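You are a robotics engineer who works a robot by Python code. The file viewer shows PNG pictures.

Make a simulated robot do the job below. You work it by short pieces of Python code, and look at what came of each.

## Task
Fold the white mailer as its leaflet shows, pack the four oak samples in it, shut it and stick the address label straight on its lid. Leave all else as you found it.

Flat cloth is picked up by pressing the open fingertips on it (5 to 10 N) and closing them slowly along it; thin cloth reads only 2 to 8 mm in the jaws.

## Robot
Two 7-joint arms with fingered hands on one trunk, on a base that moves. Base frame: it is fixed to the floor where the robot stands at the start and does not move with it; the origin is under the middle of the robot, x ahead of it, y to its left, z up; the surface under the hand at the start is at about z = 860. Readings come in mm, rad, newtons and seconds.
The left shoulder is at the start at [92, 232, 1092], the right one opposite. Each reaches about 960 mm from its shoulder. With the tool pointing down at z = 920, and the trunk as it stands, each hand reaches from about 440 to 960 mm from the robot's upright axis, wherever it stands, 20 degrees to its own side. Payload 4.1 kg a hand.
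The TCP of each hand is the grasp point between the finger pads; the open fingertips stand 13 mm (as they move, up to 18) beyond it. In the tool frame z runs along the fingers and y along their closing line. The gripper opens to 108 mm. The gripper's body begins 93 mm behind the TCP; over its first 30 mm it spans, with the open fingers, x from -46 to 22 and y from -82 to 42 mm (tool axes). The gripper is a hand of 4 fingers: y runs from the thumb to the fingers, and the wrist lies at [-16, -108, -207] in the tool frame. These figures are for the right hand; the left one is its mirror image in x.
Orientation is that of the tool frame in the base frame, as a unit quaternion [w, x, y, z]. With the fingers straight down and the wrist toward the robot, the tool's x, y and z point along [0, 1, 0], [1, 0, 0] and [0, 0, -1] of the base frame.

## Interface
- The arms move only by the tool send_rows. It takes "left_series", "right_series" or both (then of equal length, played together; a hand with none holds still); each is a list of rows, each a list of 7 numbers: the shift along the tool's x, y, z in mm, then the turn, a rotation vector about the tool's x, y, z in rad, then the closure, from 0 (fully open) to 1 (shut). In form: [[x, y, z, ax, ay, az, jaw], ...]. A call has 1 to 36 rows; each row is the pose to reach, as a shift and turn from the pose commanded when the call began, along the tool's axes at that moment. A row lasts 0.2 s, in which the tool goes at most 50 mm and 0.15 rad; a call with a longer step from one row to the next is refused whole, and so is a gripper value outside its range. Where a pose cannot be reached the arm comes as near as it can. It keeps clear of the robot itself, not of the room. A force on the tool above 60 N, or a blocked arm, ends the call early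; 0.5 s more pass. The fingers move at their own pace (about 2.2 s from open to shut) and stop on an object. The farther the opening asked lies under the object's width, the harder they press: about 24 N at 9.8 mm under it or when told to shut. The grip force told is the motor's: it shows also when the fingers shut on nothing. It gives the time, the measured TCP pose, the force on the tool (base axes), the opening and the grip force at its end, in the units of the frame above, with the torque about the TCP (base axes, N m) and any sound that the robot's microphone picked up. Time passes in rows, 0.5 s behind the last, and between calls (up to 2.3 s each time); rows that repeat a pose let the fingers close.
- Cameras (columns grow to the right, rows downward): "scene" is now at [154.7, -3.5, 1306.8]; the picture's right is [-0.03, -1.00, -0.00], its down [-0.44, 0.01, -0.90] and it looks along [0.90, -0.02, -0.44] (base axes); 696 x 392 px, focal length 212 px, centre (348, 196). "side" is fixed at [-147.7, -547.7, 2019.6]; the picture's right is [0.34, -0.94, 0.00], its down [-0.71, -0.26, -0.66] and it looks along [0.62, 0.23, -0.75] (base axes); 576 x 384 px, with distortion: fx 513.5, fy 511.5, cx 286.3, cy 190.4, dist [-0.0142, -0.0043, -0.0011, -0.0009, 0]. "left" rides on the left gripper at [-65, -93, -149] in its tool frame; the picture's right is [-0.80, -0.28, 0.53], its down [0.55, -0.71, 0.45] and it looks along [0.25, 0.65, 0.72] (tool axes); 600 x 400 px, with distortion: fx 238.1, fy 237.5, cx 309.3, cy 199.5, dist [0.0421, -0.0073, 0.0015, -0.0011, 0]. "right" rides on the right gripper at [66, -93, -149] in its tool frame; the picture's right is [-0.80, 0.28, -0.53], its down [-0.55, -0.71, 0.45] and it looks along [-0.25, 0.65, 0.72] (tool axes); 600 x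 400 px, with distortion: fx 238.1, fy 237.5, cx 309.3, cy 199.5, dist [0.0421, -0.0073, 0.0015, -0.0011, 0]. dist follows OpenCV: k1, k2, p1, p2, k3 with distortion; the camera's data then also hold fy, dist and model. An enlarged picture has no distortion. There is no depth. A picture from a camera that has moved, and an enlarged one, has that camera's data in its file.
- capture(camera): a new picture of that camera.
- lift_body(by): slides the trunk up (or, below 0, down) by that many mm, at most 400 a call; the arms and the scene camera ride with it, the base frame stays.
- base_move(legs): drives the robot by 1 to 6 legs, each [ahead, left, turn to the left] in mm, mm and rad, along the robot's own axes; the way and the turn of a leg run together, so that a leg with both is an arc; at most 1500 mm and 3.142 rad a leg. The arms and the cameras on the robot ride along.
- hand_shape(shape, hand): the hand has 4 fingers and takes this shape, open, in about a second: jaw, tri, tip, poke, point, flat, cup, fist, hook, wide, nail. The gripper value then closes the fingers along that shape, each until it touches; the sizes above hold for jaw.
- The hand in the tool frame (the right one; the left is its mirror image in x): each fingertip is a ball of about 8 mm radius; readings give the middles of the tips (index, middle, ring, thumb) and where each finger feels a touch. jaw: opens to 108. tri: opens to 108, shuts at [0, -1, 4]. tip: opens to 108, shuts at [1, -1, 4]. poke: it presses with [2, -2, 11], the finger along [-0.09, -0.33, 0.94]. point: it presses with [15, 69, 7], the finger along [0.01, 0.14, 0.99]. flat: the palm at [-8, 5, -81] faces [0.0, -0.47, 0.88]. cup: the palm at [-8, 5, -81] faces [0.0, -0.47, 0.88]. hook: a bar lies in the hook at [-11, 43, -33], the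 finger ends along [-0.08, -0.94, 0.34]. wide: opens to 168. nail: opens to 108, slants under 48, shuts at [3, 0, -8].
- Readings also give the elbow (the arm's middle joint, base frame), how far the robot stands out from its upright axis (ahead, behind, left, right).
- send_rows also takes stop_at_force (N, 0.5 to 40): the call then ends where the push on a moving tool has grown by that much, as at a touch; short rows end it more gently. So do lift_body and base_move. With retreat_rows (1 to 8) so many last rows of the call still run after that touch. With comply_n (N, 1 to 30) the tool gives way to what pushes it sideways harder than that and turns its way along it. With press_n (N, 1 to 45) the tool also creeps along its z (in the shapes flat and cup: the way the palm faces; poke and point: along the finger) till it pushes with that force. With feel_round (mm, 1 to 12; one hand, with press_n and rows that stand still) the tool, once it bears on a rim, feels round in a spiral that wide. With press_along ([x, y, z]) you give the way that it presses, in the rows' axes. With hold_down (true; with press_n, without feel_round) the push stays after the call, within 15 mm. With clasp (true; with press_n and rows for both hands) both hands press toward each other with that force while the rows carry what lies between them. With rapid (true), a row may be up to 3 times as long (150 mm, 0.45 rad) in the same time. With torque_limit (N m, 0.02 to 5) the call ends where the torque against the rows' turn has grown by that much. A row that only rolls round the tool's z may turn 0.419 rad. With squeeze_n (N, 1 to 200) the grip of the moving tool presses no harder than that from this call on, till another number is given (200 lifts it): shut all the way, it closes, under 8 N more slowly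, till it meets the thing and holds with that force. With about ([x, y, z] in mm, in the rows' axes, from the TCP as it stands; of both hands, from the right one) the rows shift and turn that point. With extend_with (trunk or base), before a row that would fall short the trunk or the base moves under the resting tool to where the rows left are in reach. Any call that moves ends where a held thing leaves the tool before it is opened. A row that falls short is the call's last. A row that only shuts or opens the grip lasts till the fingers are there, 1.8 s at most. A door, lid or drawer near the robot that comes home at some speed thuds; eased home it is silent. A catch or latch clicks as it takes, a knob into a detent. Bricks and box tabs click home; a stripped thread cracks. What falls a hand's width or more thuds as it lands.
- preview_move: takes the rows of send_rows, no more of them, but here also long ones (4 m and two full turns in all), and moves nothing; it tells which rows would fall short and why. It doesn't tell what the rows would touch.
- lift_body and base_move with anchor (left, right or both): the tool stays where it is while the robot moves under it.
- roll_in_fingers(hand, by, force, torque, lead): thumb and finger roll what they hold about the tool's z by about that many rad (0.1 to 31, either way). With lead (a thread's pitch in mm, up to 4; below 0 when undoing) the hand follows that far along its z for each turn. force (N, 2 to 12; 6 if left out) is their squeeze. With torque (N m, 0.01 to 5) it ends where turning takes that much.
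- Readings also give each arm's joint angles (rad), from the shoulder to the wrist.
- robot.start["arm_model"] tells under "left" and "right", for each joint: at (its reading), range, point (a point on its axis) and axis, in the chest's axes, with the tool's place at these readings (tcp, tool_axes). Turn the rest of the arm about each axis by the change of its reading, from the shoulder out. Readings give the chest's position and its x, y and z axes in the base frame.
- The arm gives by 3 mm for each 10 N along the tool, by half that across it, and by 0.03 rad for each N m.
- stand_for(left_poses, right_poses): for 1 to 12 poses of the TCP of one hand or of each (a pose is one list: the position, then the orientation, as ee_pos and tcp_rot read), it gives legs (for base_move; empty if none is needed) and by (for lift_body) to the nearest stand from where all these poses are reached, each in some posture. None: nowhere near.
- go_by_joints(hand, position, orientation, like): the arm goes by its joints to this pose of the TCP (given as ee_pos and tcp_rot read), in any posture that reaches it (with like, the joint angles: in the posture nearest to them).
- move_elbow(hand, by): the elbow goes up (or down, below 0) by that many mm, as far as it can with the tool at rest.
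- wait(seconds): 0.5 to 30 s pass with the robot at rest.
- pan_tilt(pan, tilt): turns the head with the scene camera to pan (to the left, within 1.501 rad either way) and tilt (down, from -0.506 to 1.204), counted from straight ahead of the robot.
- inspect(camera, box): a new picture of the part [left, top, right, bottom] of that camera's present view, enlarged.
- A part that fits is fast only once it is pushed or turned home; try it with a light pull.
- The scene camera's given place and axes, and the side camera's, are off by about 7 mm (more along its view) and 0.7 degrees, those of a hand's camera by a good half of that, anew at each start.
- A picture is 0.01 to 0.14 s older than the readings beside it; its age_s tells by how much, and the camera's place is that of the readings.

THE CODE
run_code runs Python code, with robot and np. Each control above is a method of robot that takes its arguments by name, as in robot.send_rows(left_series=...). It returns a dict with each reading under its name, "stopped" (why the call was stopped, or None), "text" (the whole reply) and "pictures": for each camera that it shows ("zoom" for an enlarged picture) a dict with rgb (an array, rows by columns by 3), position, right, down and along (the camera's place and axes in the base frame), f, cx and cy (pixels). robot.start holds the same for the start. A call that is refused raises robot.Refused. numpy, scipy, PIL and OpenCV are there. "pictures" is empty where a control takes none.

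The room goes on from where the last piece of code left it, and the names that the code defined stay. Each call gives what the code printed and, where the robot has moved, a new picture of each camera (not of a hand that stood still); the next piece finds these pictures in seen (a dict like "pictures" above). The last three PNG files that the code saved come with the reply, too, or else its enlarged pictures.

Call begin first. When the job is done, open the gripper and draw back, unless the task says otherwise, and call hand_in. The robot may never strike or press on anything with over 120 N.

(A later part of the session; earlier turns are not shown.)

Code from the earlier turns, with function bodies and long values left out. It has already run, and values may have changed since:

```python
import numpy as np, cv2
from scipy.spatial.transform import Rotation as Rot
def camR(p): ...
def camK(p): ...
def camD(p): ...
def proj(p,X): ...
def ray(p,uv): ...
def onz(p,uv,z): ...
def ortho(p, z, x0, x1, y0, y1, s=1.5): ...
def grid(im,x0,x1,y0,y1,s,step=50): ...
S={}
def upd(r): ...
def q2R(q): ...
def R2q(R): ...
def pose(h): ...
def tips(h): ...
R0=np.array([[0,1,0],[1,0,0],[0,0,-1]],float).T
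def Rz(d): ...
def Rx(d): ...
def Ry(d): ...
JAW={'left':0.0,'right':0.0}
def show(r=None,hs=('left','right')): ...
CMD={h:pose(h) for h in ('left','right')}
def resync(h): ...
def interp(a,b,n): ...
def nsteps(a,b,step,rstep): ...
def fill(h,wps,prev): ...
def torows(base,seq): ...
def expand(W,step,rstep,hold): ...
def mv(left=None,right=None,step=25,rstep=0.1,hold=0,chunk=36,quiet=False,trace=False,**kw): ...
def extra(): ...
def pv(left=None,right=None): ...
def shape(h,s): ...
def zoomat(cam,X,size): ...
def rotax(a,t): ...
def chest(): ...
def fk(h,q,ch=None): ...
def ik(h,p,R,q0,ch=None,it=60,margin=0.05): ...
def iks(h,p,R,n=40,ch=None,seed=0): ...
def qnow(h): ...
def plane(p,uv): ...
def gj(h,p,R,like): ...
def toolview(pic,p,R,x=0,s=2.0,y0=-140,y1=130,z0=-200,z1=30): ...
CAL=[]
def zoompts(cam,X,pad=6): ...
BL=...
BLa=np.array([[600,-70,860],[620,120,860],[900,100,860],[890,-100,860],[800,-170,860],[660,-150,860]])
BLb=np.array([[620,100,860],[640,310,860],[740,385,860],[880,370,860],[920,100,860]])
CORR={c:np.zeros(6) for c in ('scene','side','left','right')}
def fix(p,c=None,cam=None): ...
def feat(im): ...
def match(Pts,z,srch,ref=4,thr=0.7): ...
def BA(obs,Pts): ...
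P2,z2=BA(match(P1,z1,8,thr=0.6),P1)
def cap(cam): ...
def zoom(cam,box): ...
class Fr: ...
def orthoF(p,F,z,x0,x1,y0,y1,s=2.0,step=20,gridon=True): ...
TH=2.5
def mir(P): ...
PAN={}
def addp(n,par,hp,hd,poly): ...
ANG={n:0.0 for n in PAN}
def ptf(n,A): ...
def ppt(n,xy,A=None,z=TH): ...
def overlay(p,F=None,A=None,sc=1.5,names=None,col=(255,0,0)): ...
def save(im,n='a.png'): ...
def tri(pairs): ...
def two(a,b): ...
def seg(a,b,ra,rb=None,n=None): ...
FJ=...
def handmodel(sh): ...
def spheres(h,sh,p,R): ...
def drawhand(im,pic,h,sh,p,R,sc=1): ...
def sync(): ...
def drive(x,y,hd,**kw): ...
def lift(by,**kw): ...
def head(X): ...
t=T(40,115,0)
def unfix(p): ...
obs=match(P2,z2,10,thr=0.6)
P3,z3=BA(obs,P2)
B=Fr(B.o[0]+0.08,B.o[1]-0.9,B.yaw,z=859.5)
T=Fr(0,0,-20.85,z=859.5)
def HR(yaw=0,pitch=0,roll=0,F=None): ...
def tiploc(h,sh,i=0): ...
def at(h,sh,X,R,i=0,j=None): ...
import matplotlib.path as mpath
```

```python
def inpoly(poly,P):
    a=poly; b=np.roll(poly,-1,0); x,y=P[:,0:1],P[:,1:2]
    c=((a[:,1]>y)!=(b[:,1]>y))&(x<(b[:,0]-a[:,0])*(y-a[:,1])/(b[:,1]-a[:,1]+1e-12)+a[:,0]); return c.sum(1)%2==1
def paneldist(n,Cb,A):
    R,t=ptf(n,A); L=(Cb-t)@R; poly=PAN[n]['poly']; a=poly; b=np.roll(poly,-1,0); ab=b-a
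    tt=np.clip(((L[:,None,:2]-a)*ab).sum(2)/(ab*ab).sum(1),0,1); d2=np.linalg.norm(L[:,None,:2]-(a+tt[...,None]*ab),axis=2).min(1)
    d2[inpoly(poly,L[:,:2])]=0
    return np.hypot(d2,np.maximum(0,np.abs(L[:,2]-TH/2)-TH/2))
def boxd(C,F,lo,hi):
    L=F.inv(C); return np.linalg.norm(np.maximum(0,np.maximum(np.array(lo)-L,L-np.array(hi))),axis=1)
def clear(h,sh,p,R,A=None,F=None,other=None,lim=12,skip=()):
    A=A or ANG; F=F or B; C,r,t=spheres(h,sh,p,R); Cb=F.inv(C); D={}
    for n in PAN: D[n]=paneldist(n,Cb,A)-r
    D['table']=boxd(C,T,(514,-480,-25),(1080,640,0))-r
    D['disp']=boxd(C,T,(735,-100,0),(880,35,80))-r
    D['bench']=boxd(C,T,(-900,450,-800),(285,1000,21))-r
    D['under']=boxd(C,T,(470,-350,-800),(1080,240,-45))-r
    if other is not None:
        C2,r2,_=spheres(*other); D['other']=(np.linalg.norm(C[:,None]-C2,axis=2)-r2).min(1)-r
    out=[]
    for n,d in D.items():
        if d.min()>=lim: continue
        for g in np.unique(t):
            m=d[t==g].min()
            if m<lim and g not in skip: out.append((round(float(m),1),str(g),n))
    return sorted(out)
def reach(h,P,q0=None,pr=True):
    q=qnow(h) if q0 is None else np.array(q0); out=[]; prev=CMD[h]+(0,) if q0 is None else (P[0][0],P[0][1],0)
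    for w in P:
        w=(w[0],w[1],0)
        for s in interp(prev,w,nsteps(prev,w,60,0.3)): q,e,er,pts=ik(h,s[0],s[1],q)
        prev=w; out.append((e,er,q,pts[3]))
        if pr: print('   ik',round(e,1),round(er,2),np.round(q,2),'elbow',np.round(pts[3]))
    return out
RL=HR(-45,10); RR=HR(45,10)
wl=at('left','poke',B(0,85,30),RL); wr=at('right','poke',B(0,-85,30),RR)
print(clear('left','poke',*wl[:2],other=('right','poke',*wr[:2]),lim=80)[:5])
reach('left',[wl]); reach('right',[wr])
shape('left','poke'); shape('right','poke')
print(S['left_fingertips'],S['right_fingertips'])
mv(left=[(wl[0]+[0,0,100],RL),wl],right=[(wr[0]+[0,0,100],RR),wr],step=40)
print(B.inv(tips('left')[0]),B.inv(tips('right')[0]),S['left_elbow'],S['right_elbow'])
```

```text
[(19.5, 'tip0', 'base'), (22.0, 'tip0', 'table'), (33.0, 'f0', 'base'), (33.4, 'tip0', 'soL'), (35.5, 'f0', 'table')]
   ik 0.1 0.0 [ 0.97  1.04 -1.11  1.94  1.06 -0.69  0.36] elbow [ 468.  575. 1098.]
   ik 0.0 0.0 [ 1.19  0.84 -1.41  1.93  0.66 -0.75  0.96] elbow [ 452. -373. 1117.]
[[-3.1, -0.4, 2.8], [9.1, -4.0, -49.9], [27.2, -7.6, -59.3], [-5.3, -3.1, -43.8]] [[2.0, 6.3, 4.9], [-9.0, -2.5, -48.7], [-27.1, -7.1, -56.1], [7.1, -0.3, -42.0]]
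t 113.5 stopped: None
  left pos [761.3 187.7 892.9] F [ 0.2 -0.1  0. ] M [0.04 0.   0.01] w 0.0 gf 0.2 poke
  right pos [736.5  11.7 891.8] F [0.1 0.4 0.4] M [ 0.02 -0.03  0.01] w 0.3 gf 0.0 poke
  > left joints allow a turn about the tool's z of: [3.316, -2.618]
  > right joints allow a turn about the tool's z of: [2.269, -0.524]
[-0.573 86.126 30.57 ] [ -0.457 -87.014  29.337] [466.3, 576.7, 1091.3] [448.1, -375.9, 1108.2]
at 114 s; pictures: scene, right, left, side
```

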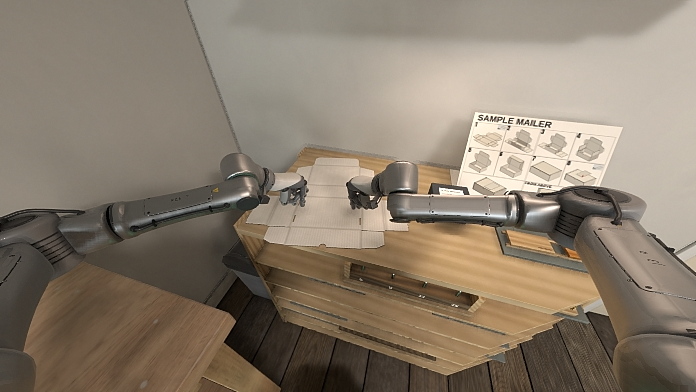

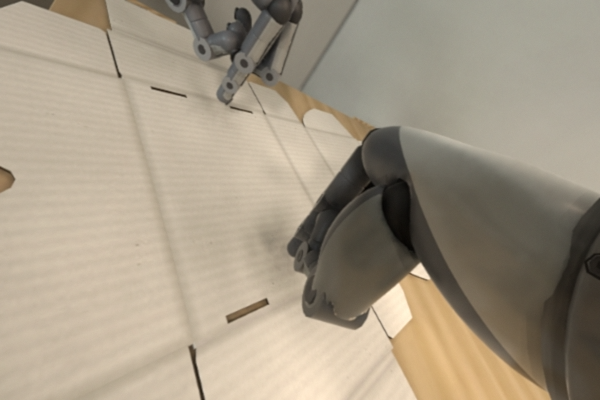

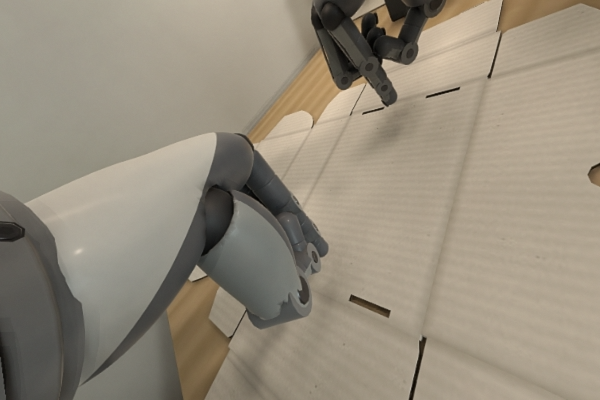

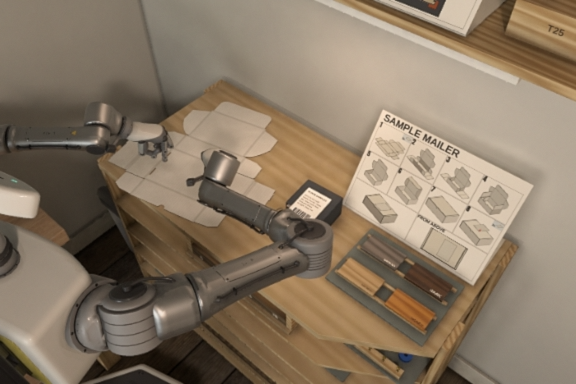

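```python
def rel(h,d,F=None): return (CMD[h][0]+(F or B).R@np.array(d,float),)
def F_(h): return np.array(S[h+'_force'])@B.R
mv(left=rel('left',[0,0,-15]),right=rel('right',[0,0,-14]),step=5,hold=2,quiet=True)
for i in range(12):
    W={h:rel(h,[0,0,-1 if F_(h)[2]<3 else 0]) for h in ('left','right')}
    mv(**W,hold=3,quiet=True)
    print(B.inv(tips('left')[0]),F_('left'),B.inv(tips('right')[0]),F_('right'),extra())
    if min(F_('left')[2],F_('right')[2])>=3: break
print(S['text'])
```

```text
[-0.589 85.518 14.27 ] [0.468 0.267 0.   ] [  0.475 -86.373  16.235] [-1.133 -0.562  0.1  ] left_mean force: [-0.31, 0.02, 0.39] ; right_mean force: [-0.22, 0.22, 0.47] ; left joints allow a turn about the tool's z of: [3.316, -2.618] ; right joints allow a turn about the tool's z of: [2.269, -0.524]
[-1.377 86.822 13.47 ] [-0.14   0.283  0.2  ] [  0.404 -86.585  15.035] [ 0.438 -0.242  0.8  ] left_mean force: [0.15, 0.02, 0.15] ; right_mean force: [0.31, 0.1, -0.29] ; left joints allow a turn about the tool's z of: [3.316, -2.618] ; right joints allow a turn about the tool's z of: [2.269, -0.524]
[-0.211 84.258 13.47 ] [ 0.226 -0.17  -1.2  ] [ -0.612 -85.818  13.735] [ 1.159 -0.343 -0.9  ] left_mean force: [0.15, 0.32, -0.25] ; right_mean force: [0.1, -0.07, 0.1] ; left joints allow a turn about the tool's z of: [3.316, -2.618] ; right joints allow a turn about the tool's z of: [2.269, -0.524]
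[-2.488 86.235 11.898] [0.143 0.424 1.7  ] [ -0.697 -85.931  12.335] [0.977 0.237 0.3  ] left_mean force: [0.14, -0.06, 0.15] ; left_touch: [[-4.7, 2.8, 10.8], -, -, -] ; right_mean force: [-0.13, -0.06, -0.06] ; left joints allow a turn about the tool's z of: [3.316, -2.618] ; right joints allow a turn about the tool's z of: [2.269, -0.524]
[-1.89  85.353 12.202] [-0.949 -0.435  2.7  ] [  0.068 -85.622  11.835] [0.396 0.055 0.2  ] left_mean force: [-0.52, -0.51, 3.42] ; left_touch: [[-4.5, 3.6, 11.9], -, -, -] ; right_mean force: [-0.16, -0.04, -0.01] ; left joints allow a turn about the tool's z of: [3.316, -2.618] ; right joints allow a turn about the tool's z of: [2.269, -0.524]
[-0.744 86.502 12.115] [-1.228  0.838  3.6  ] [ -0.909 -85.86   11.735] [-0.23  -1.244  2.5  ] left_mean force: [-0.97, 0.6, 4.54] ; left_touch: [[-4.3, 3.9, 12.4], -, -, -] ; right_mean force: [-0.13, 0.37, 1.29] ; right_touch: [[6.4, 4.3, 12.3], -, -, -] ; left joints allow a turn about the tool's z of: [3.316, -2.618] ; right joints allow a turn about the tool's z of: [2.269, -0.524]
[ 0.403 87.582 11.665] [0.198 0.028 4.   ] [  0.083 -85.32   11.694] [0.712 1.412 3.5  ] left_mean force: [-1.0, 0.6, 3.4] ; left_touch: [[-5.5, 3.2, 11.3], -, -, -] ; right_mean force: [0.16, -0.28, 3.91] ; right_touch: [[5.2, 3.4, 12.8], -, -, -] ; left joints allow a turn about the tool's z of: [3.316, -2.618] ; right joints allow a turn about the tool's z of: [2.269, -0.524]
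clock: 122.1
left_ee_pos: [761.4, 188.1, 873.5]
left_tcp_rot: [0.083, 0.945, 0.316, 0.028]
left_force: [0.2, 0.0, 4.0]
left_mean force: [-1.0, 0.6, 3.4]
left_moment: [-0.06, -0.01, -0.03]
left_width: 0.0
left_grip_force: 0.0
left_shape: poke
left_fingertips: [[-1.7, -0.4, 2.3], [9.1, -4.0, -49.9], [27.2, -7.6, -59.3], [-5.7, -3.2, -44.3]]
left_touch: [[-5.5, 3.2, 11.3], -, -, -]
left_joint angles: [0.908, 1.011, -1.073, 1.927, 1.012, -0.702, 0.344]
left_elbow: [461.6, 573.5, 1078.9]
right_ee_pos: [736.1, 13.3, 874.2]
right_tcp_rot: [0.038, 0.444, 0.892, 0.079]
right_force: [0.9, 1.3, 3.5]
right_mean force: [0.16, -0.28, 3.91]
right_moment: [0.03, -0.02, -0.01]
right_width: 0.3
right_grip_force: 0.0
right_shape: poke
right_fingertips: [[2.2, 0.8, 3.2], [-8.5, -4.0, -49.4], [-26.1, -8.1, -59.6], [5.9, -3.5, -44.3]]
right_touch: [[5.2, 3.4, 12.8], -, -, -]
right_joint angles: [1.124, 0.826, -1.37, 1.92, 0.623, -0.757, 0.934]
right_elbow: [447.5, -375.3, 1096.2]
left joints allow a turn about the tool's z of: [3.316, -2.618]
right joints allow a turn about the tool's z of: [2.269, -0.524]
trunk travel left (down, up): [-678.0, 262.0]
robot x, y, heading: [81.8, 91.5, -0.09]
stands out: [721.0, 289.0, 581.0, 505.0]
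chest position: [84.3, 95.7, 1171.6]
chest axes: [[0.9962, -0.0876, -0.0036], [0.0876, 0.9962, -0.0004], [0.0036, 0.0001, 1.0]]
head pan, tilt: [-0.002, 0.702]
at 122 s; pictures: scene, right, left, side
```

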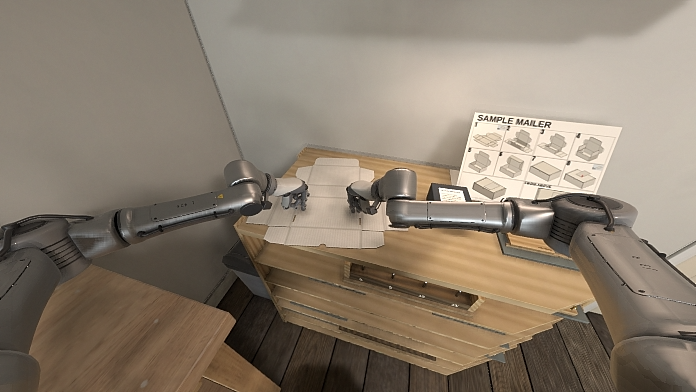

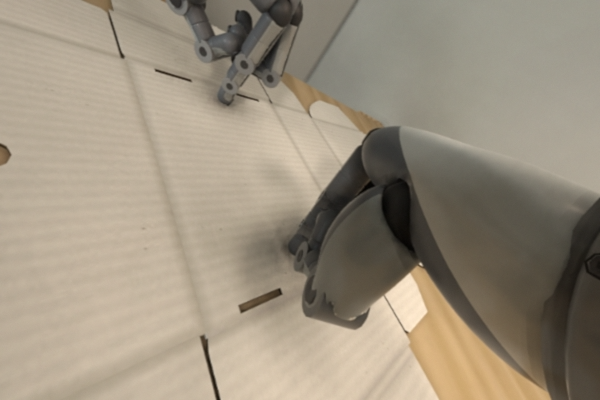

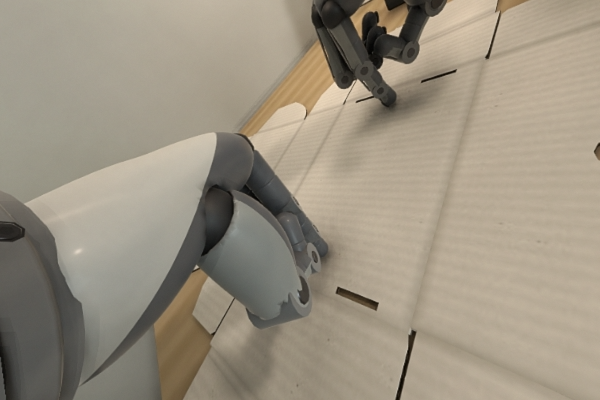

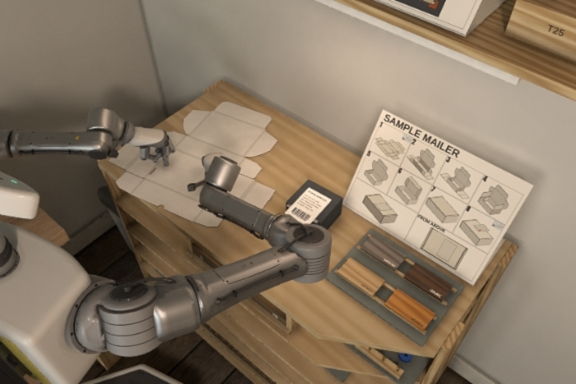

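```python
def MF(h):
    k=h+'_mean force'
    return (np.array(S[k]) if k+':' in S['text'] else np.array(S[h+'_force']))@B.R
def touch(h):
    for l in S['text'].split('\n'):
        if l.startswith(h+'_touch'): return l.split(':',1)[1].strip()
    return '-'
def extra():
    o=[]
    for l in (S['text'] or '').split('\n'):
        k=l.split(':')[0]
        if 'joints allow' in l: continue
        if not any(k.endswith(e) for e in ('_ee_pos','_tcp_rot','_force','_mean force','_touch','_moment','_width','_shape','_fingertips','_joint angles','_elbow')) and k not in ('clock','trunk travel left (down, up)','robot x, y, heading','stands out','chest position','chest axes','head pan, tilt'): o.append(l)
    return ' ; '.join(o)
def f1(v): return '['+' '.join('%.1f'%x for x in v)+']'
def show(r=None,hs=('left','right'),pre=''):
    print(pre,' | '.join(f"{h[0].upper()} tip{f1(B.inv(tips(h)[0]))} F{f1(MF(h))} {touch(h)}"+(f" w{S[h+'_width']} g{S[h+'_grip_force']}" if JAW[h]>0 else '') for h in hs),extra())
def carry(Fnew,hs=('left','right'),n=6,step=8,**kw):
    global B
    W={h:[] for h in hs}
    for t in np.arange(1,n+1)/n:
        o=B.o+(Fnew.o-B.o)*t; Fi=Fr(o[0],o[1],B.yaw+(Fnew.yaw-B.yaw)*t,z=o[2])
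        for h in hs: W[h].append((Fi(B.inv(CMD[h][0])),Fi.R@B.R.T@CMD[h][1]))
    B=Fnew; return mv(**W,step=step,hold=3,**kw)
def look(size=420,X=(60,0,20),sc=1.6,A=None,cam='scene',name='a.png',names=None):
    p=zoomat(cam,B(X),size); save(overlay(p,sc=sc,A=A,names=names),name); return p
t=T(612,345,0); Bn=Fr(t[0],t[1],T.yaw,z=B.o[2])
o=B.o+(Bn.o-B.o)*0.3; carry(Fr(o[0],o[1],B.yaw+(Bn.yaw-B.yaw)*0.3,z=o[2]),n=3,step=4)
p=look(330)
```

```text
L tip[2.8 82.9 13.0] F[2.2 -0.8 5.8] [[-4.4, 5.6, 13.1], -, -, -] | R tip[-7.6 -93.7 11.5] F[1.4 1.1 3.1] [[7.3, -5.1, 8.6], -, -, -]
at 124 s; pictures: scene, right, left, side, a.png
```

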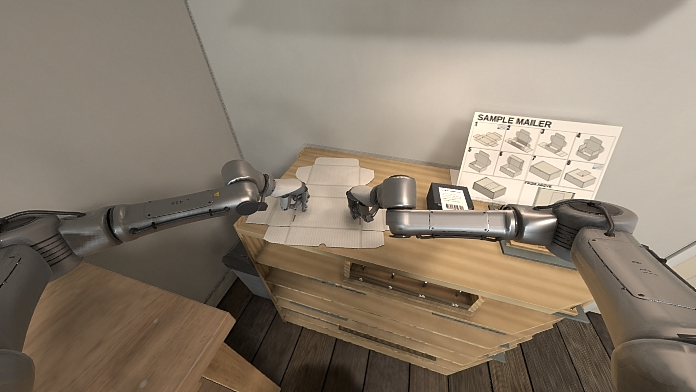

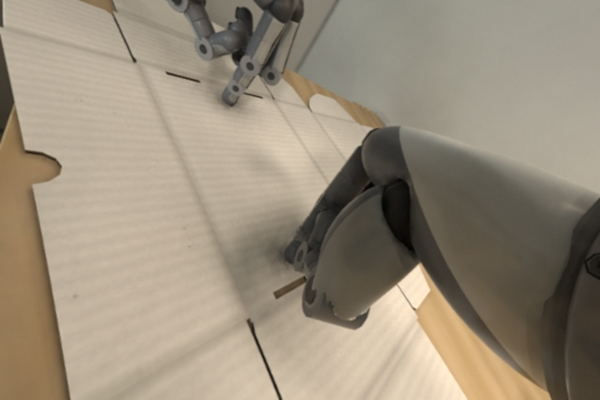

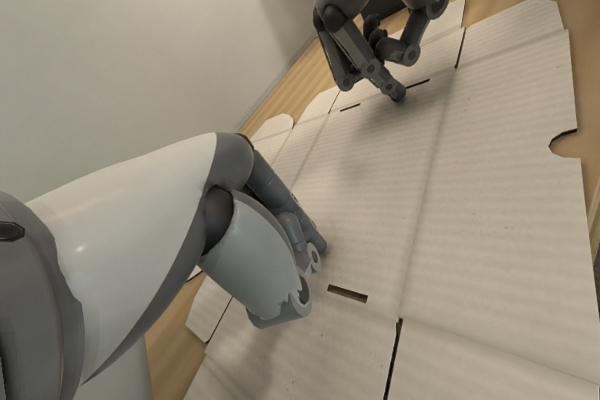

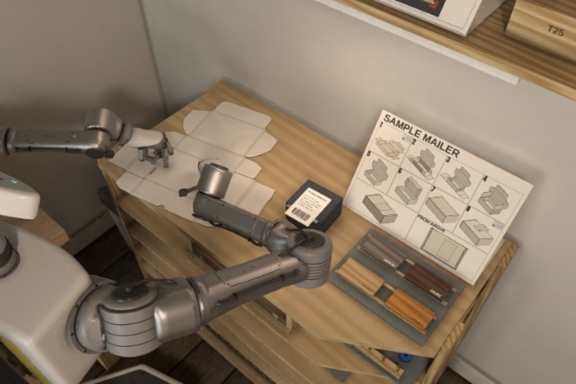

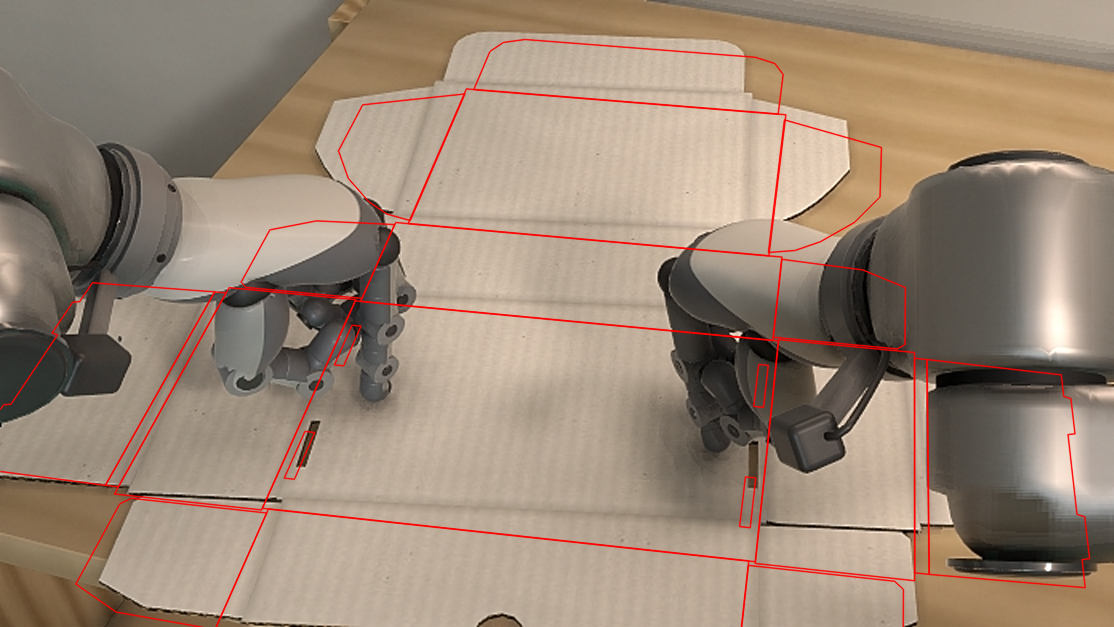

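```python
Bn_=Bn
B=Fr(748.086,99.982,-8.36118); B=Fr(*B(-0.8,1.2,0)[:2],B.yaw+0.42); B=Fr(B.o[0]+0.08,B.o[1]-0.9,B.yaw,z=859.5); B0=B
REFIM=orthoF(fix(CAL[17]),B0,TH,-200,400,-320,320,2.0,gridon=False); REFF=feat(REFIM)
FP={'base':[(39.5,109.5),(39.5,-109.5),(-39.5,109.5),(-39.5,-109.5)],'front':[(-138,0)],'siL':[(69,264),(-69,264)],'siR':[(69,-264),(-69,-264)],'soL':[(75,188),(-75,188)],'soR':[(75,-188),(-75,-188)],
    'dustL':[(262,167)],'dustR':[(262,-167)],'lid':[(147,108),(147,-108),(288,103),(288,-103)],'tuck':[(350,92),(350,-92)],'feL':[(-132,178)],'feR':[(-132,-178)],'beL':[(132,178)],'beR':[(132,-178)]}
def isflat(n): return n is None or (abs(ANG[n])<1 and isflat(PAN[n]['par']))
def fitpose(p,srch=25,thr=0.6,apply=True,only=None):
    global B
    Fo=feat(orthoF(p,B,TH,-200,400,-320,320,2.0,gridon=False)); a=[];b=[]
    for n,L in FP.items():
        if not isflat(n) or (only and n not in only): continue
        for x,y in L:
            u,v=int((320-y)*2),int((400-x)*2); h=40 if n!='base' else 22; hv=40; s=int(srch*2)
            Tm=REFF[v-hv:v+hv+1,u-h:u+h+1]; a0=max(0,v-hv-s); b0=max(0,u-h-s)
            m=cv2.matchTemplate(Fo[a0:v+hv+s+1,b0:u+h+s+1],Tm,cv2.TM_CCOEFF_NORMED); _,mx,_,(mu,mw)=cv2.minMaxLoc(m)
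            if mx>thr: a.append((400-v/2,320-u/2)); b.append((400-(a0+mw+hv)/2,320-(b0+mu+h)/2))
    a=np.array(a);b=np.array(b); best=None
    def rig(a,b):
        ca,cb=a.mean(0),b.mean(0); A_,B_=a-ca,b-cb; th=np.arctan2((A_[:,0]*B_[:,1]-A_[:,1]*B_[:,0]).sum(),(A_*B_).sum()); R=Rz(np.degrees(th))[:2,:2]; return th,R,cb-R@ca
    for i in range(len(a)):
        for j in range(i):
            th,R,t=rig(a[[i,j]],b[[i,j]]); ok=np.linalg.norm(a@R.T+t-b,axis=1)<2.0
            if best is None or ok.sum()>best.sum(): best=ok
    if best is None or best.sum()<2: print('fit failed',len(a)); return
    th,R,t=rig(a[best],b[best]); print('fit',best.sum(),'of',len(a),'shift',f1(t),'turn %.2f'%np.degrees(th))
    if apply: o=B(t[0],t[1],0); B=Fr(o[0],o[1],B.yaw+np.degrees(th),z=B.o[2])
mv(left=rel('left',[0,0,40]),right=rel('right',[0,0,40]),quiet=True)
shape('left','point'); shape('right','point')
RL=HR(-45,20); RR=HR(45,20)
wl=at('left','point',B(0,80,16),RL); wr=at('right','point',B(0,-80,16),RR)
print(clear('left','point',*wl[:2],other=('right','point',*wr[:2]),lim=30))
mv(left=[(wl[0]+[0,0,30],RL),wl],right=[(wr[0]+[0,0,30],RR),wr],hold=2)
def pressdown(hs,f=3,stp=1.0,n=15,pr=True):
    for i in range(n):
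        W={h:rel(h,[0,0,-stp if (i==0 or MF(h)[2]<f) else 0]) for h in hs}
        mv(**W,hold=3,quiet=True)
        if min(MF(h)[2] for h in hs)>=f: break
    if pr: show()
pressdown(('left','right'),2.5)
p=zoomat('scene',B(60,0,0),380); fitpose(p)
t=T(612,345,0); Bn=Fr(t[0],t[1],T.yaw,z=B.o[2])
o=B.o+(Bn.o-B.o)*0.3; carry(Fr(o[0],o[1],B.yaw+(Bn.yaw-B.yaw)*0.3,z=o[2]),n=3,step=4)
p=look(330); fitpose(p,srch=35)
```

```text
[(5.5, 'tip0', 'base'), (8.0, 'tip0', 'table'), (9.8, 'th', 'soL'), (10.8, 'tip3', 'soL'), (12.3, 'th', 'table'), (13.3, 'tip3', 'table'), (13.5, 'th', 'base'), (14.5, 'tip3', 'base'), (14.6, 'f0', 'base'), (17.1, 'f0', 'table'), (17.2, 'f1', 'soL'), (17.7, 'tip1', 'soL'), (17.9, 'th', 'feL'), (19.7, 'f1', 'table'), (20.2, 'tip1', 'table'), (24.0, 'f2', 'soL'), (24.5, 'tip2', 'soL'), (26.5, 'f2', 'table'), (27.0, 'tip2', 'table'), (28.9, 'f1', 'base'), (29.8, 'f2', 'stL'), (29.9, 'f0', 'soL')]
 L tip[0.1 81.2 15.1] F[0.2 -0.3 0.0] - | R tip[1.4 -81.0 15.7] F[0.1 0.1 -0.3] - 
 L tip[2.1 81.0 8.4] F[0.4 -0.3 2.8] [[-14.4, 66.1, 4.9], -, -, -] | R tip[2.0 -81.4 8.7] F[-0.2 -0.7 3.6] [[15.0, 65.4, 4.8], -, -, -] 
fit 19 of 20 shift [0.1 -0.1] turn 0.02
 L tip[2.8 79.3 10.6] F[1.6 0.3 3.1] [[-15.1, 66.5, 4.9], -, -, -] | R tip[2.3 -81.3 9.7] F[1.1 -0.6 3.8] [[15.2, 65.8, 4.2], -, -, -] 
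fit 17 of 20 shift [13.5 2.1] turn 3.62
at 143 s; pictures: scene, right, left, side, a.png
```

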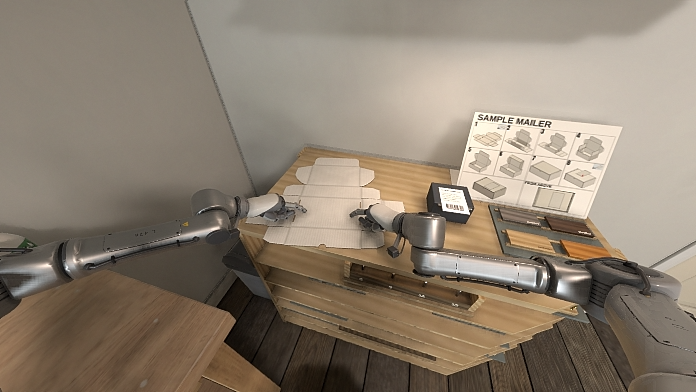

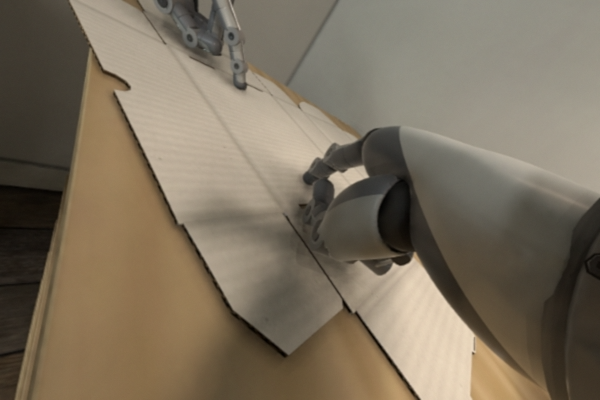

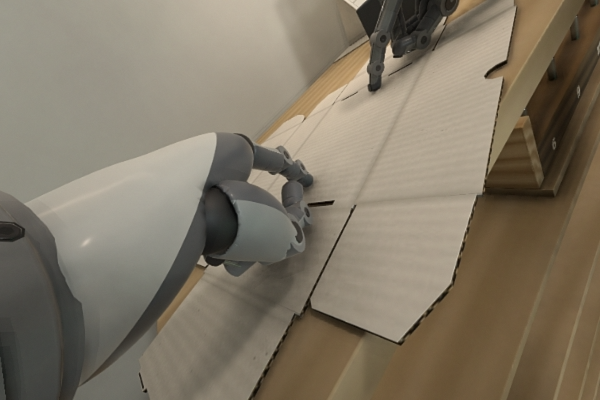

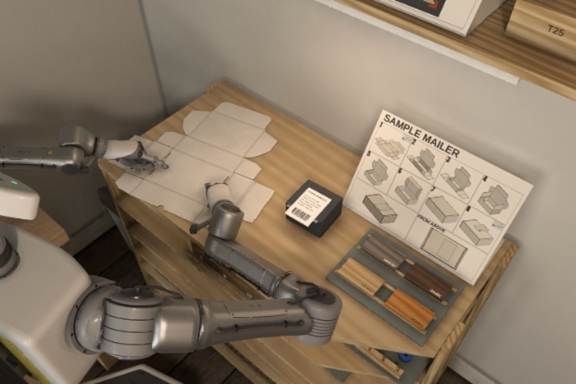

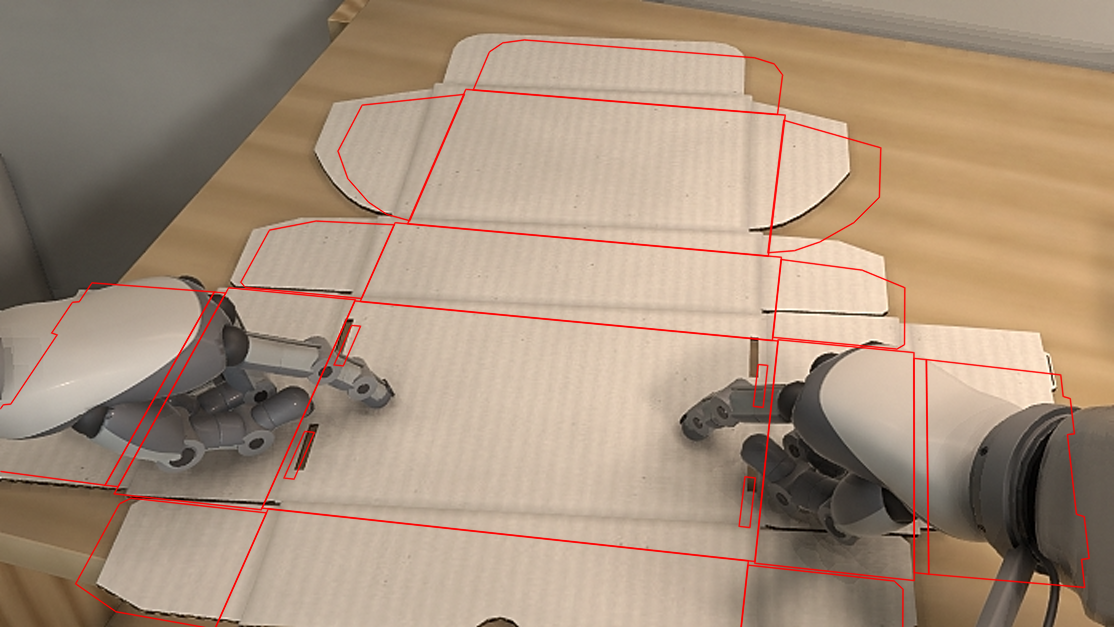

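```python
pressdown(('left','right'),8,stp=1.5)
for k in range(3):
    o=B.o+(Bn.o-B.o)*0.15; carry(Fr(o[0],o[1],B.yaw+(Bn.yaw-B.yaw)*0.15,z=o[2]),n=2,step=4)
    p=zoomat('scene',B(60,0,0),380); fitpose(p)
```

```text
L tip[-8.0 81.3 8.5] F[0.6 1.0 8.8] [[-14.0, 65.8, 3.6], -, -, -] | R tip[-16.9 -81.8 7.7] F[1.8 -0.3 8.6] [[14.7, 66.6, 4.3], -, -, -] 
 L tip[-3.4 81.5 7.2] F[2.7 0.8 9.1] [[-13.7, 66.4, 4.1], -, -, -] | R tip[-14.7 -83.9 8.5] F[4.0 -0.9 8.5] [[14.4, 65.9, 4.4], -, -, -] 
fit 22 of 23 shift [7.1 0.7] turn 1.82
 L tip[-10.1 79.9 8.0] F[3.1 0.2 10.2] [[-14.4, 65.8, 4.0], -, -, -] | R tip[-25.5 -82.6 7.2] F[4.0 -0.6 9.4] [[14.6, 66.5, 5.0], -, -, -] 
fit 21 of 23 shift [3.6 0.8] turn 1.28
 L tip[-10.8 79.9 7.7] F[2.8 0.6 10.2] [[-13.7, 65.4, 3.4], -, -, -] | R tip[-32.2 -84.6 7.5] F[4.2 -0.2 9.1] [[13.6, 65.4, 4.2], -, -, -] 
fit 21 of 23 shift [3.7 0.4] turn 1.45
at 153 s; pictures: scene, right, left, side, 195_zoom.png, 198_zoom.png, 201_zoom.png
```

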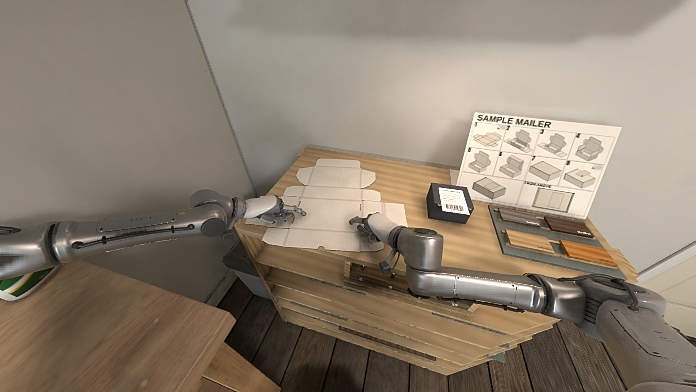

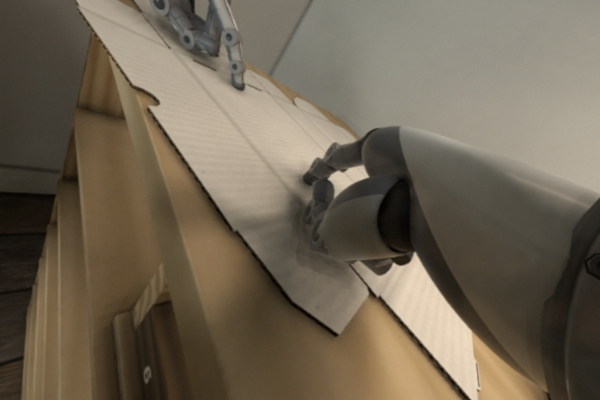

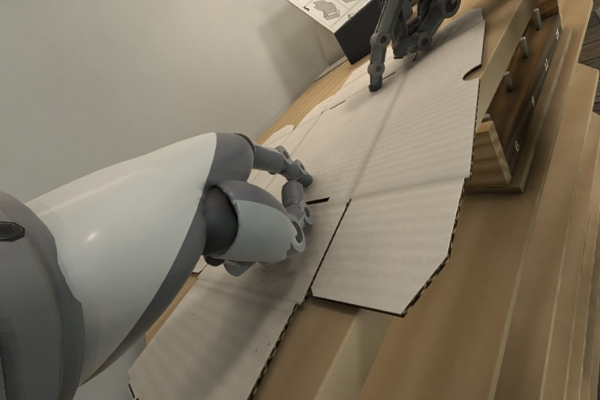

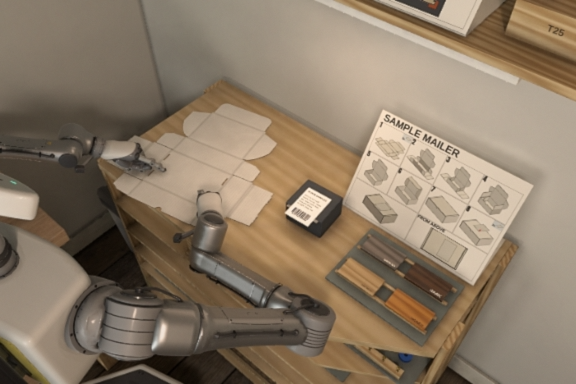

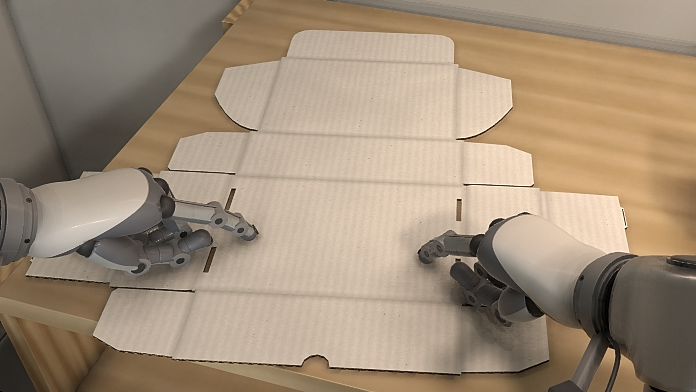

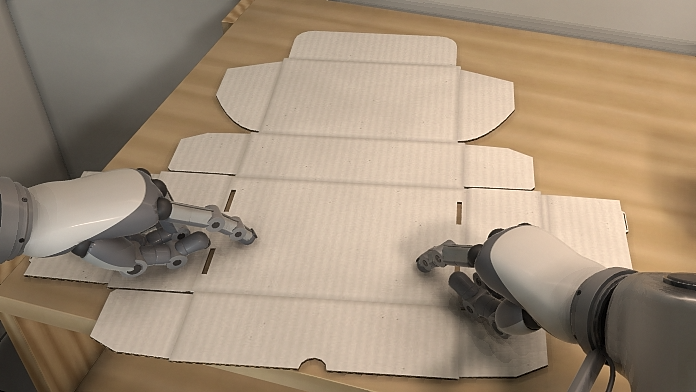

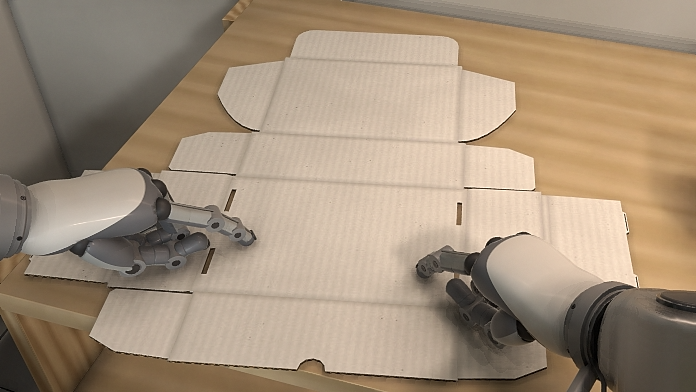

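```python
print(T.inv(B(0,0,0)),B.yaw,[f1(T.inv(B(-145,y,0))) for y in (110,80,40,0)])
o=B(-22,0,0); carry(Fr(o[0],o[1],B.yaw,z=o[2]),n=4,step=4)
p=zoomat('scene',B(60,0,0),380); fitpose(p)
print(T.inv(B(0,0,0)),B.yaw,[f1(T.inv(B(-145,y,0))) for y in (110,80,40,0)])
mv(left=rel('left',[0,0,30]),right=rel('right',[0,0,30]))
p=zoomat('scene',B(60,0,0),380); fitpose(p)
save(orthoF(p,T,0,440,700,100,660,2,step=20))
```

```text
[653.314 357.686   0.   ] -9.21559021709956 ['[489.1 436.2 0.0]', '[495.2 406.8 0.0]', '[503.2 367.6 0.0]', '[511.3 328.4 0.0]']
 L tip[-13.7 78.9 8.8] F[4.0 -0.4 10.0] [[-14.2, 66.2, 4.4], -, -, -] | R tip[-39.4 -83.9 9.0] F[2.2 -0.9 9.3] [[14.8, 65.8, 4.7], -, -, -] 
fit 21 of 21 shift [6.1 -0.2] turn -0.40
[637.753 354.278   0.   ] -9.612268334952189 ['[474.1 433.9 0.0]', '[479.9 404.5 0.0]', '[487.7 365.3 0.0]', '[495.5 326.0 0.0]']
 L tip[-25.6 82.9 26.6] F[-0.5 -0.7 0.1] - | R tip[-45.2 -84.6 31.7] F[-0.1 -0.8 -0.2] - 
fit 19 of 21 shift [-1.3 0.0] turn 0.32
at 156 s; pictures: scene, right, left, side, a.png
```

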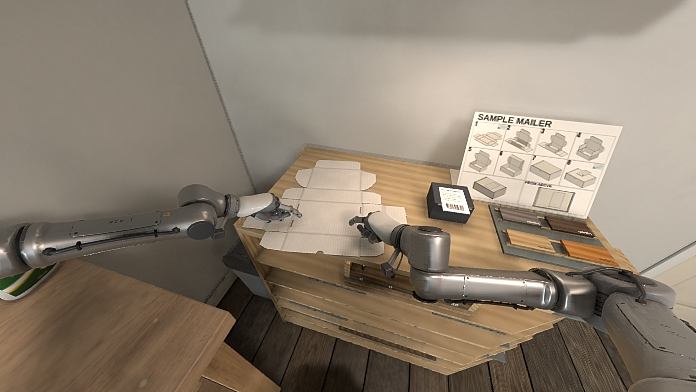

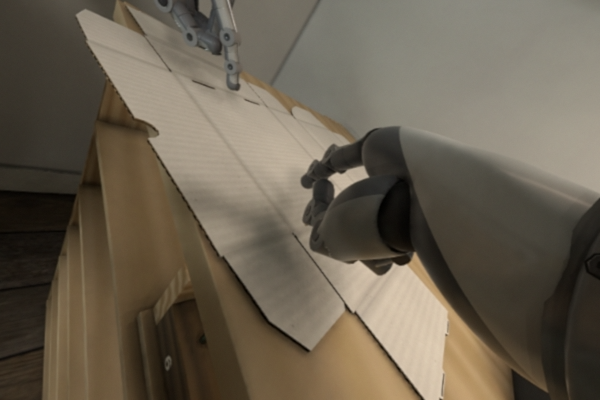

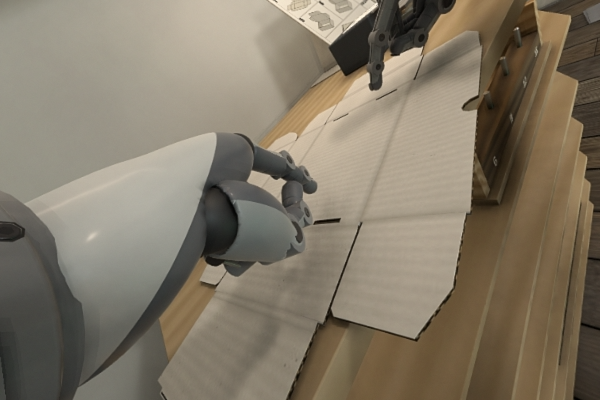

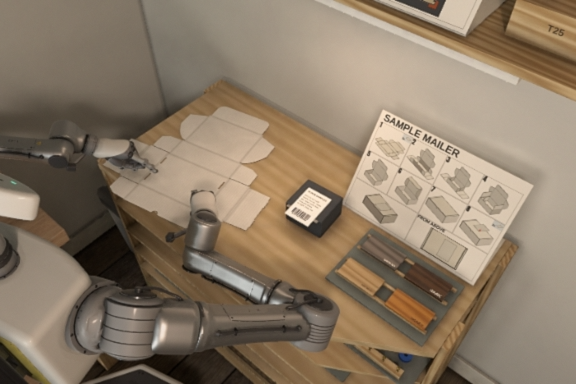

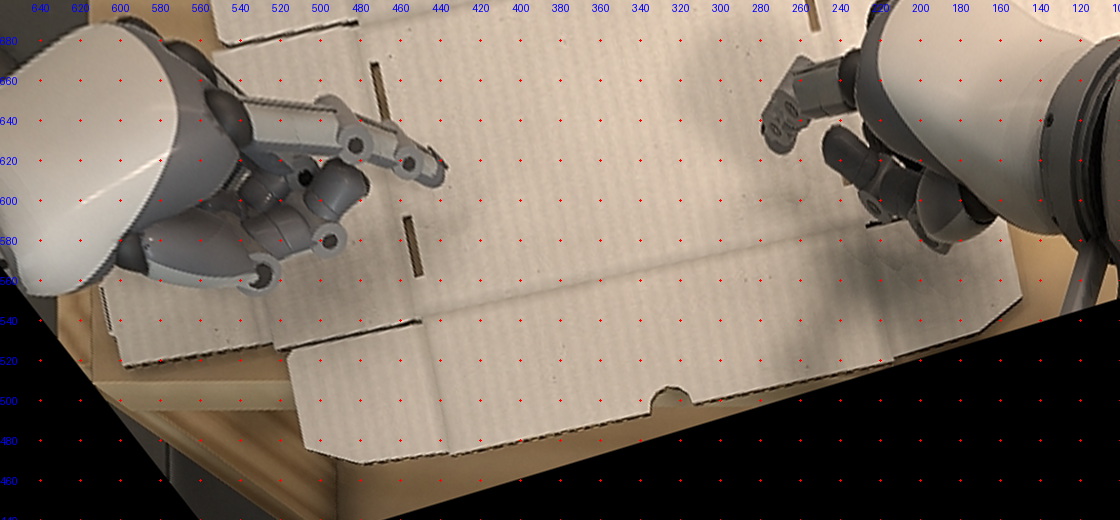

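```python
def clear(h,sh,p,R,A=None,F=None,other=None,lim=12,skip=()):
    A=A or ANG; F=F or B; C,r,t=spheres(h,sh,p,R); Cb=F.inv(C); D={}
    for n in PAN: D[n]=paneldist(n,Cb,A)-r
    D['table']=boxd(C,T,(510,-480,-22),(1080,630,0))-r
    D['disp']=boxd(C,T,(735,-100,0),(880,35,80))-r
    D['bench']=boxd(C,T,(-900,450,-800),(285,1000,21))-r
    D['under']=boxd(C,T,(480,-350,-800),(1080,240,-45))-r
    if other is not None:
        C2,r2,_=spheres(*other); D['other']=(np.linalg.norm(C[:,None]-C2,axis=2)-r2).min(1)-r
    out=[]
    for n,d in D.items():
        if d.min()>=lim: continue
        for g in np.unique(t):
            m=d[t==g].min()
            if m<lim and g not in skip: out.append((round(float(m),1),str(g),n))
    return sorted(out)
def AA(**k): A=dict(ANG); A.update(k); return A
def cs(L,n=6): return ' '.join(f'{g}/{m}:{d}' for d,g,m in L[:n])
hold=at('left','point',B(15,30,10),HR(-80,5))
print('hold',cs(clear('left','point',*hold[:2],A=AA(front=135),lim=25))); reach('left',[hold])
def fw(a):
    X=B(ppt('front',(-131,65,-9),AA(front=a))[0]); pit=np.interp(a,[0,30,90,130],[48,45,20,5])
    return at('right','point',X,HR(30,pit,np.interp(a,[0,60,100],[-15,-15,0])))
P=[fw(a) for a in (-15,0,15,30,50,70,90,110,130)]
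for a,w in zip((0,0,15,30,50,70,90,110,130),P): print(a,cs(clear('right','point',*w[:2],A=AA(front=a),other=('left','point',*hold[:2]))))
_=reach('right',P)
```

```text
hold tip0/base:-0.5 tip0/table:2.0 f0/base:9.9 f0/table:12.4 th/front:19.1 th/feL:19.5
   ik 0.0 0.0 [ 1.19  0.98 -1.24  1.6   2.   -0.87 -0.84] elbow [ 510.  535. 1142.]
0 tip0/table:2.5 f0/front:4.6 tip0/front:9.9 f0/table:10.7
0 f0/front:-6.5 tip0/front:-4.4 tip0/table:6.9
15 f0/front:-2.7 tip0/front:-2.0 tip0/table:8.7
30 f0/front:0.0 tip0/front:0.5
50 tip0/front:1.0 f0/front:2.4
70 tip0/front:1.0 f0/front:4.3
90 tip0/front:1.0 f0/front:5.8
110 tip0/front:1.0 f0/front:7.6
130 tip0/front:1.0 f0/front:9.5
   ik 0.2 0.0 [ 0.42  0.25 -1.46  1.73 -1.08 -1.32  1.44] elbow [ 294. -214.  827.]
   ik 0.0 0.0 [ 0.42  0.24 -1.46  1.78 -1.07 -1.34  1.4 ] elbow [ 294. -213.  827.]
   ik 0.0 0.0 [ 0.43  0.24 -1.44  1.84 -1.02 -1.36  1.32] elbow [ 296. -211.  827.]
   ik 0.0 0.0 [ 0.44  0.23 -1.42  1.89 -0.97 -1.38  1.25] elbow [ 301. -207.  829.]
   ik 0.2 0.0 [ 0.47  0.18 -1.35  2.   -0.76 -1.48  1.03] elbow [ 312. -190.  832.]
   ik 0.1 0.0 [ 0.51  0.16 -1.23  2.1  -0.52 -1.56  0.89] elbow [ 330. -179.  840.]
   ik 0.1 0.0 [ 0.55  0.14 -1.07  2.15 -0.23 -1.6   0.82] elbow [ 348. -175.  851.]
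   ik 0.1 0.0 [ 0.61  0.12 -0.93  2.13 -0.   -1.67  0.77] elbow [ 369. -164.  865.]
   ik 0.0 0.0 [ 0.68  0.09 -0.85  2.05  0.15 -1.76  0.74] elbow [ 393. -151.  883.]
at 156 s; pictures: none, as the robot has not moved
```

```python
def holdon(h,f=7,n=5,d=(0,0,-1)):
    R=CMD[h][1]; al=[float(x) for x in R.T@(B.R@np.array(d,float))]
    r=upd(robot.send_rows(**{h+'_series':[[0,0,0,0,0,0,JAW[h]]]*n},press_n=f,press_along=al,hold_down=True)); resync(h); show(pre='hold')
def up(w,dz): return (w[0]+np.array([0,0,dz]),)+tuple(w[1:])
w0=fw(-15); pre=(w0[0]+B.R@[-45,0,-3],w0[1])
mv(right=[rel('right',[0,0,40]),up(pre,90)],step=30); print(S['right_elbow'])
mv(left=[up(hold,30),up(hold,3)],step=25,quiet=True); holdon('left')
mv(right=[pre],step=20); print(S['right_elbow'],S['right_joint angles'])
```

```text
L tip[-19.3 78.3 31.5] F[-0.0 0.2 -0.6] - | R tip[-171.6 63.5 63.8] F[-0.2 -0.9 0.3] - 
[346.5, -198.5, 855.7]
hold L tip[17.4 29.2 9.8] F[-0.1 0.9 3.1] [[-14.7, 68.0, 5.3], -, -, -] | R tip[-172.7 64.4 64.2] F[0.2 -0.0 -0.1] - left_still pressing with: 7
 L tip[17.5 28.8 8.5] F[-0.7 1.0 6.7] [[-16.0, 68.4, 4.9], -, -, -] | R tip[-171.4 64.4 -26.0] F[1.1 -0.2 0.5] - left_still pressing with: 7
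[325.2, -213.3, 841.5] [0.527, 0.243, -1.674, 1.785, -1.037, -1.546, 1.508]
at 163 s; pictures: scene, right, left, side
```

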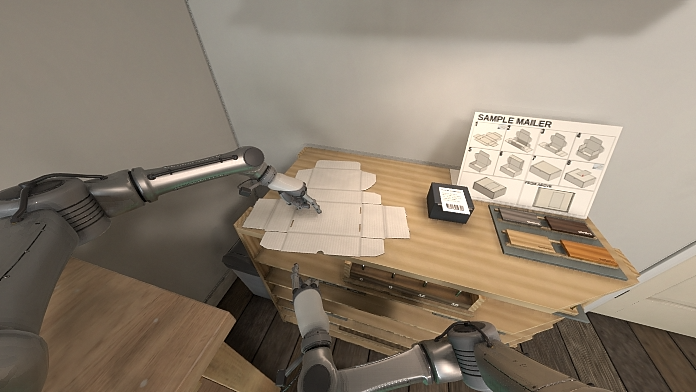

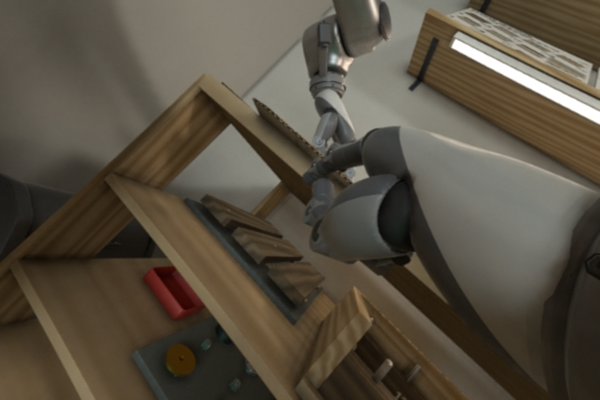

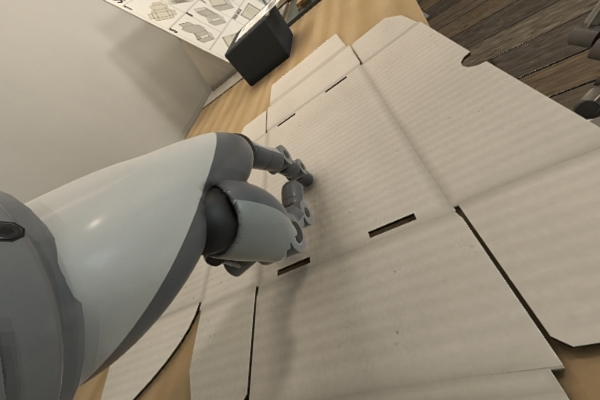

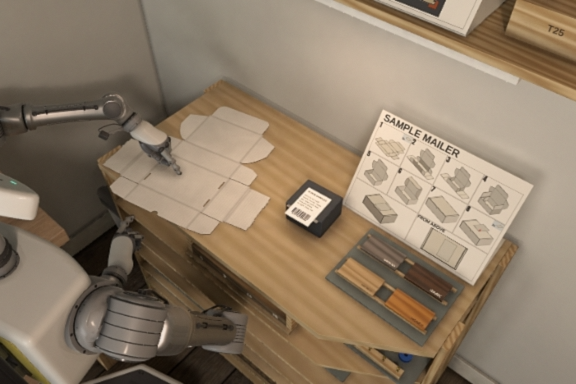

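```python
r=upd(robot.move_elbow(hand='right',by=120)); print(S['right_elbow'],S['right_joint angles'],extra())
mv(right=[fw(-15)],step=10,hold=2)
for a in (0,15,30,50):
    mv(right=[fw(a)],step=5,rstep=0.05,hold=3)
ANG['front']=52
p=look(300,X=(-30,0,20)); print(S['right_elbow'])
```

```text
[462.2, -149.8, 958.0] [1.04, 0.129, -2.152, 1.852, -0.55, -2.004, 1.962] left_still pressing with: 7
 L tip[17.7 29.9 7.9] F[-0.2 -0.2 6.2] [[-16.2, 68.7, 5.0], -, -, -] | R tip[-127.8 63.8 -22.7] F[-0.0 -0.2 0.4] - left_still pressing with: 7
 L tip[18.4 29.4 7.3] F[0.2 -0.3 6.5] [[-16.7, 68.4, 5.2], -, -, -] | R tip[-131.6 65.7 -9.6] F[-0.5 -0.3 -2.1] [[11.9, 71.7, -23.0], -, -, -] left_still pressing with: 7
 L tip[17.0 31.1 10.0] F[-0.3 0.6 7.9] [[-17.2, 69.3, 5.4], -, -, -] | R tip[-133.1 64.2 3.8] F[-0.1 0.1 -2.6] [[12.0, 71.7, -19.3], -, -, -] left_still pressing with: 7
 L tip[17.0 31.0 14.4] F[0.9 0.3 8.0] [[-16.6, 68.5, 5.5], -, -, -] | R tip[-127.4 65.2 21.6] F[-2.1 -0.3 -2.5] [[11.9, 73.2, -21.9], -, -, -] left_still pressing with: 7
 L tip[18.2 30.8 17.4] F[2.2 0.5 8.3] [[-17.5, 68.9, 6.5], -, -, -] | R tip[-117.4 63.7 38.4] F[-3.1 -0.7 -2.4] [[10.7, 70.4, -24.5], -, -, -] left_still pressing with: 7
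[438.0, -210.4, 935.5]
at 174 s; pictures: scene, right, left, side, a.png
```

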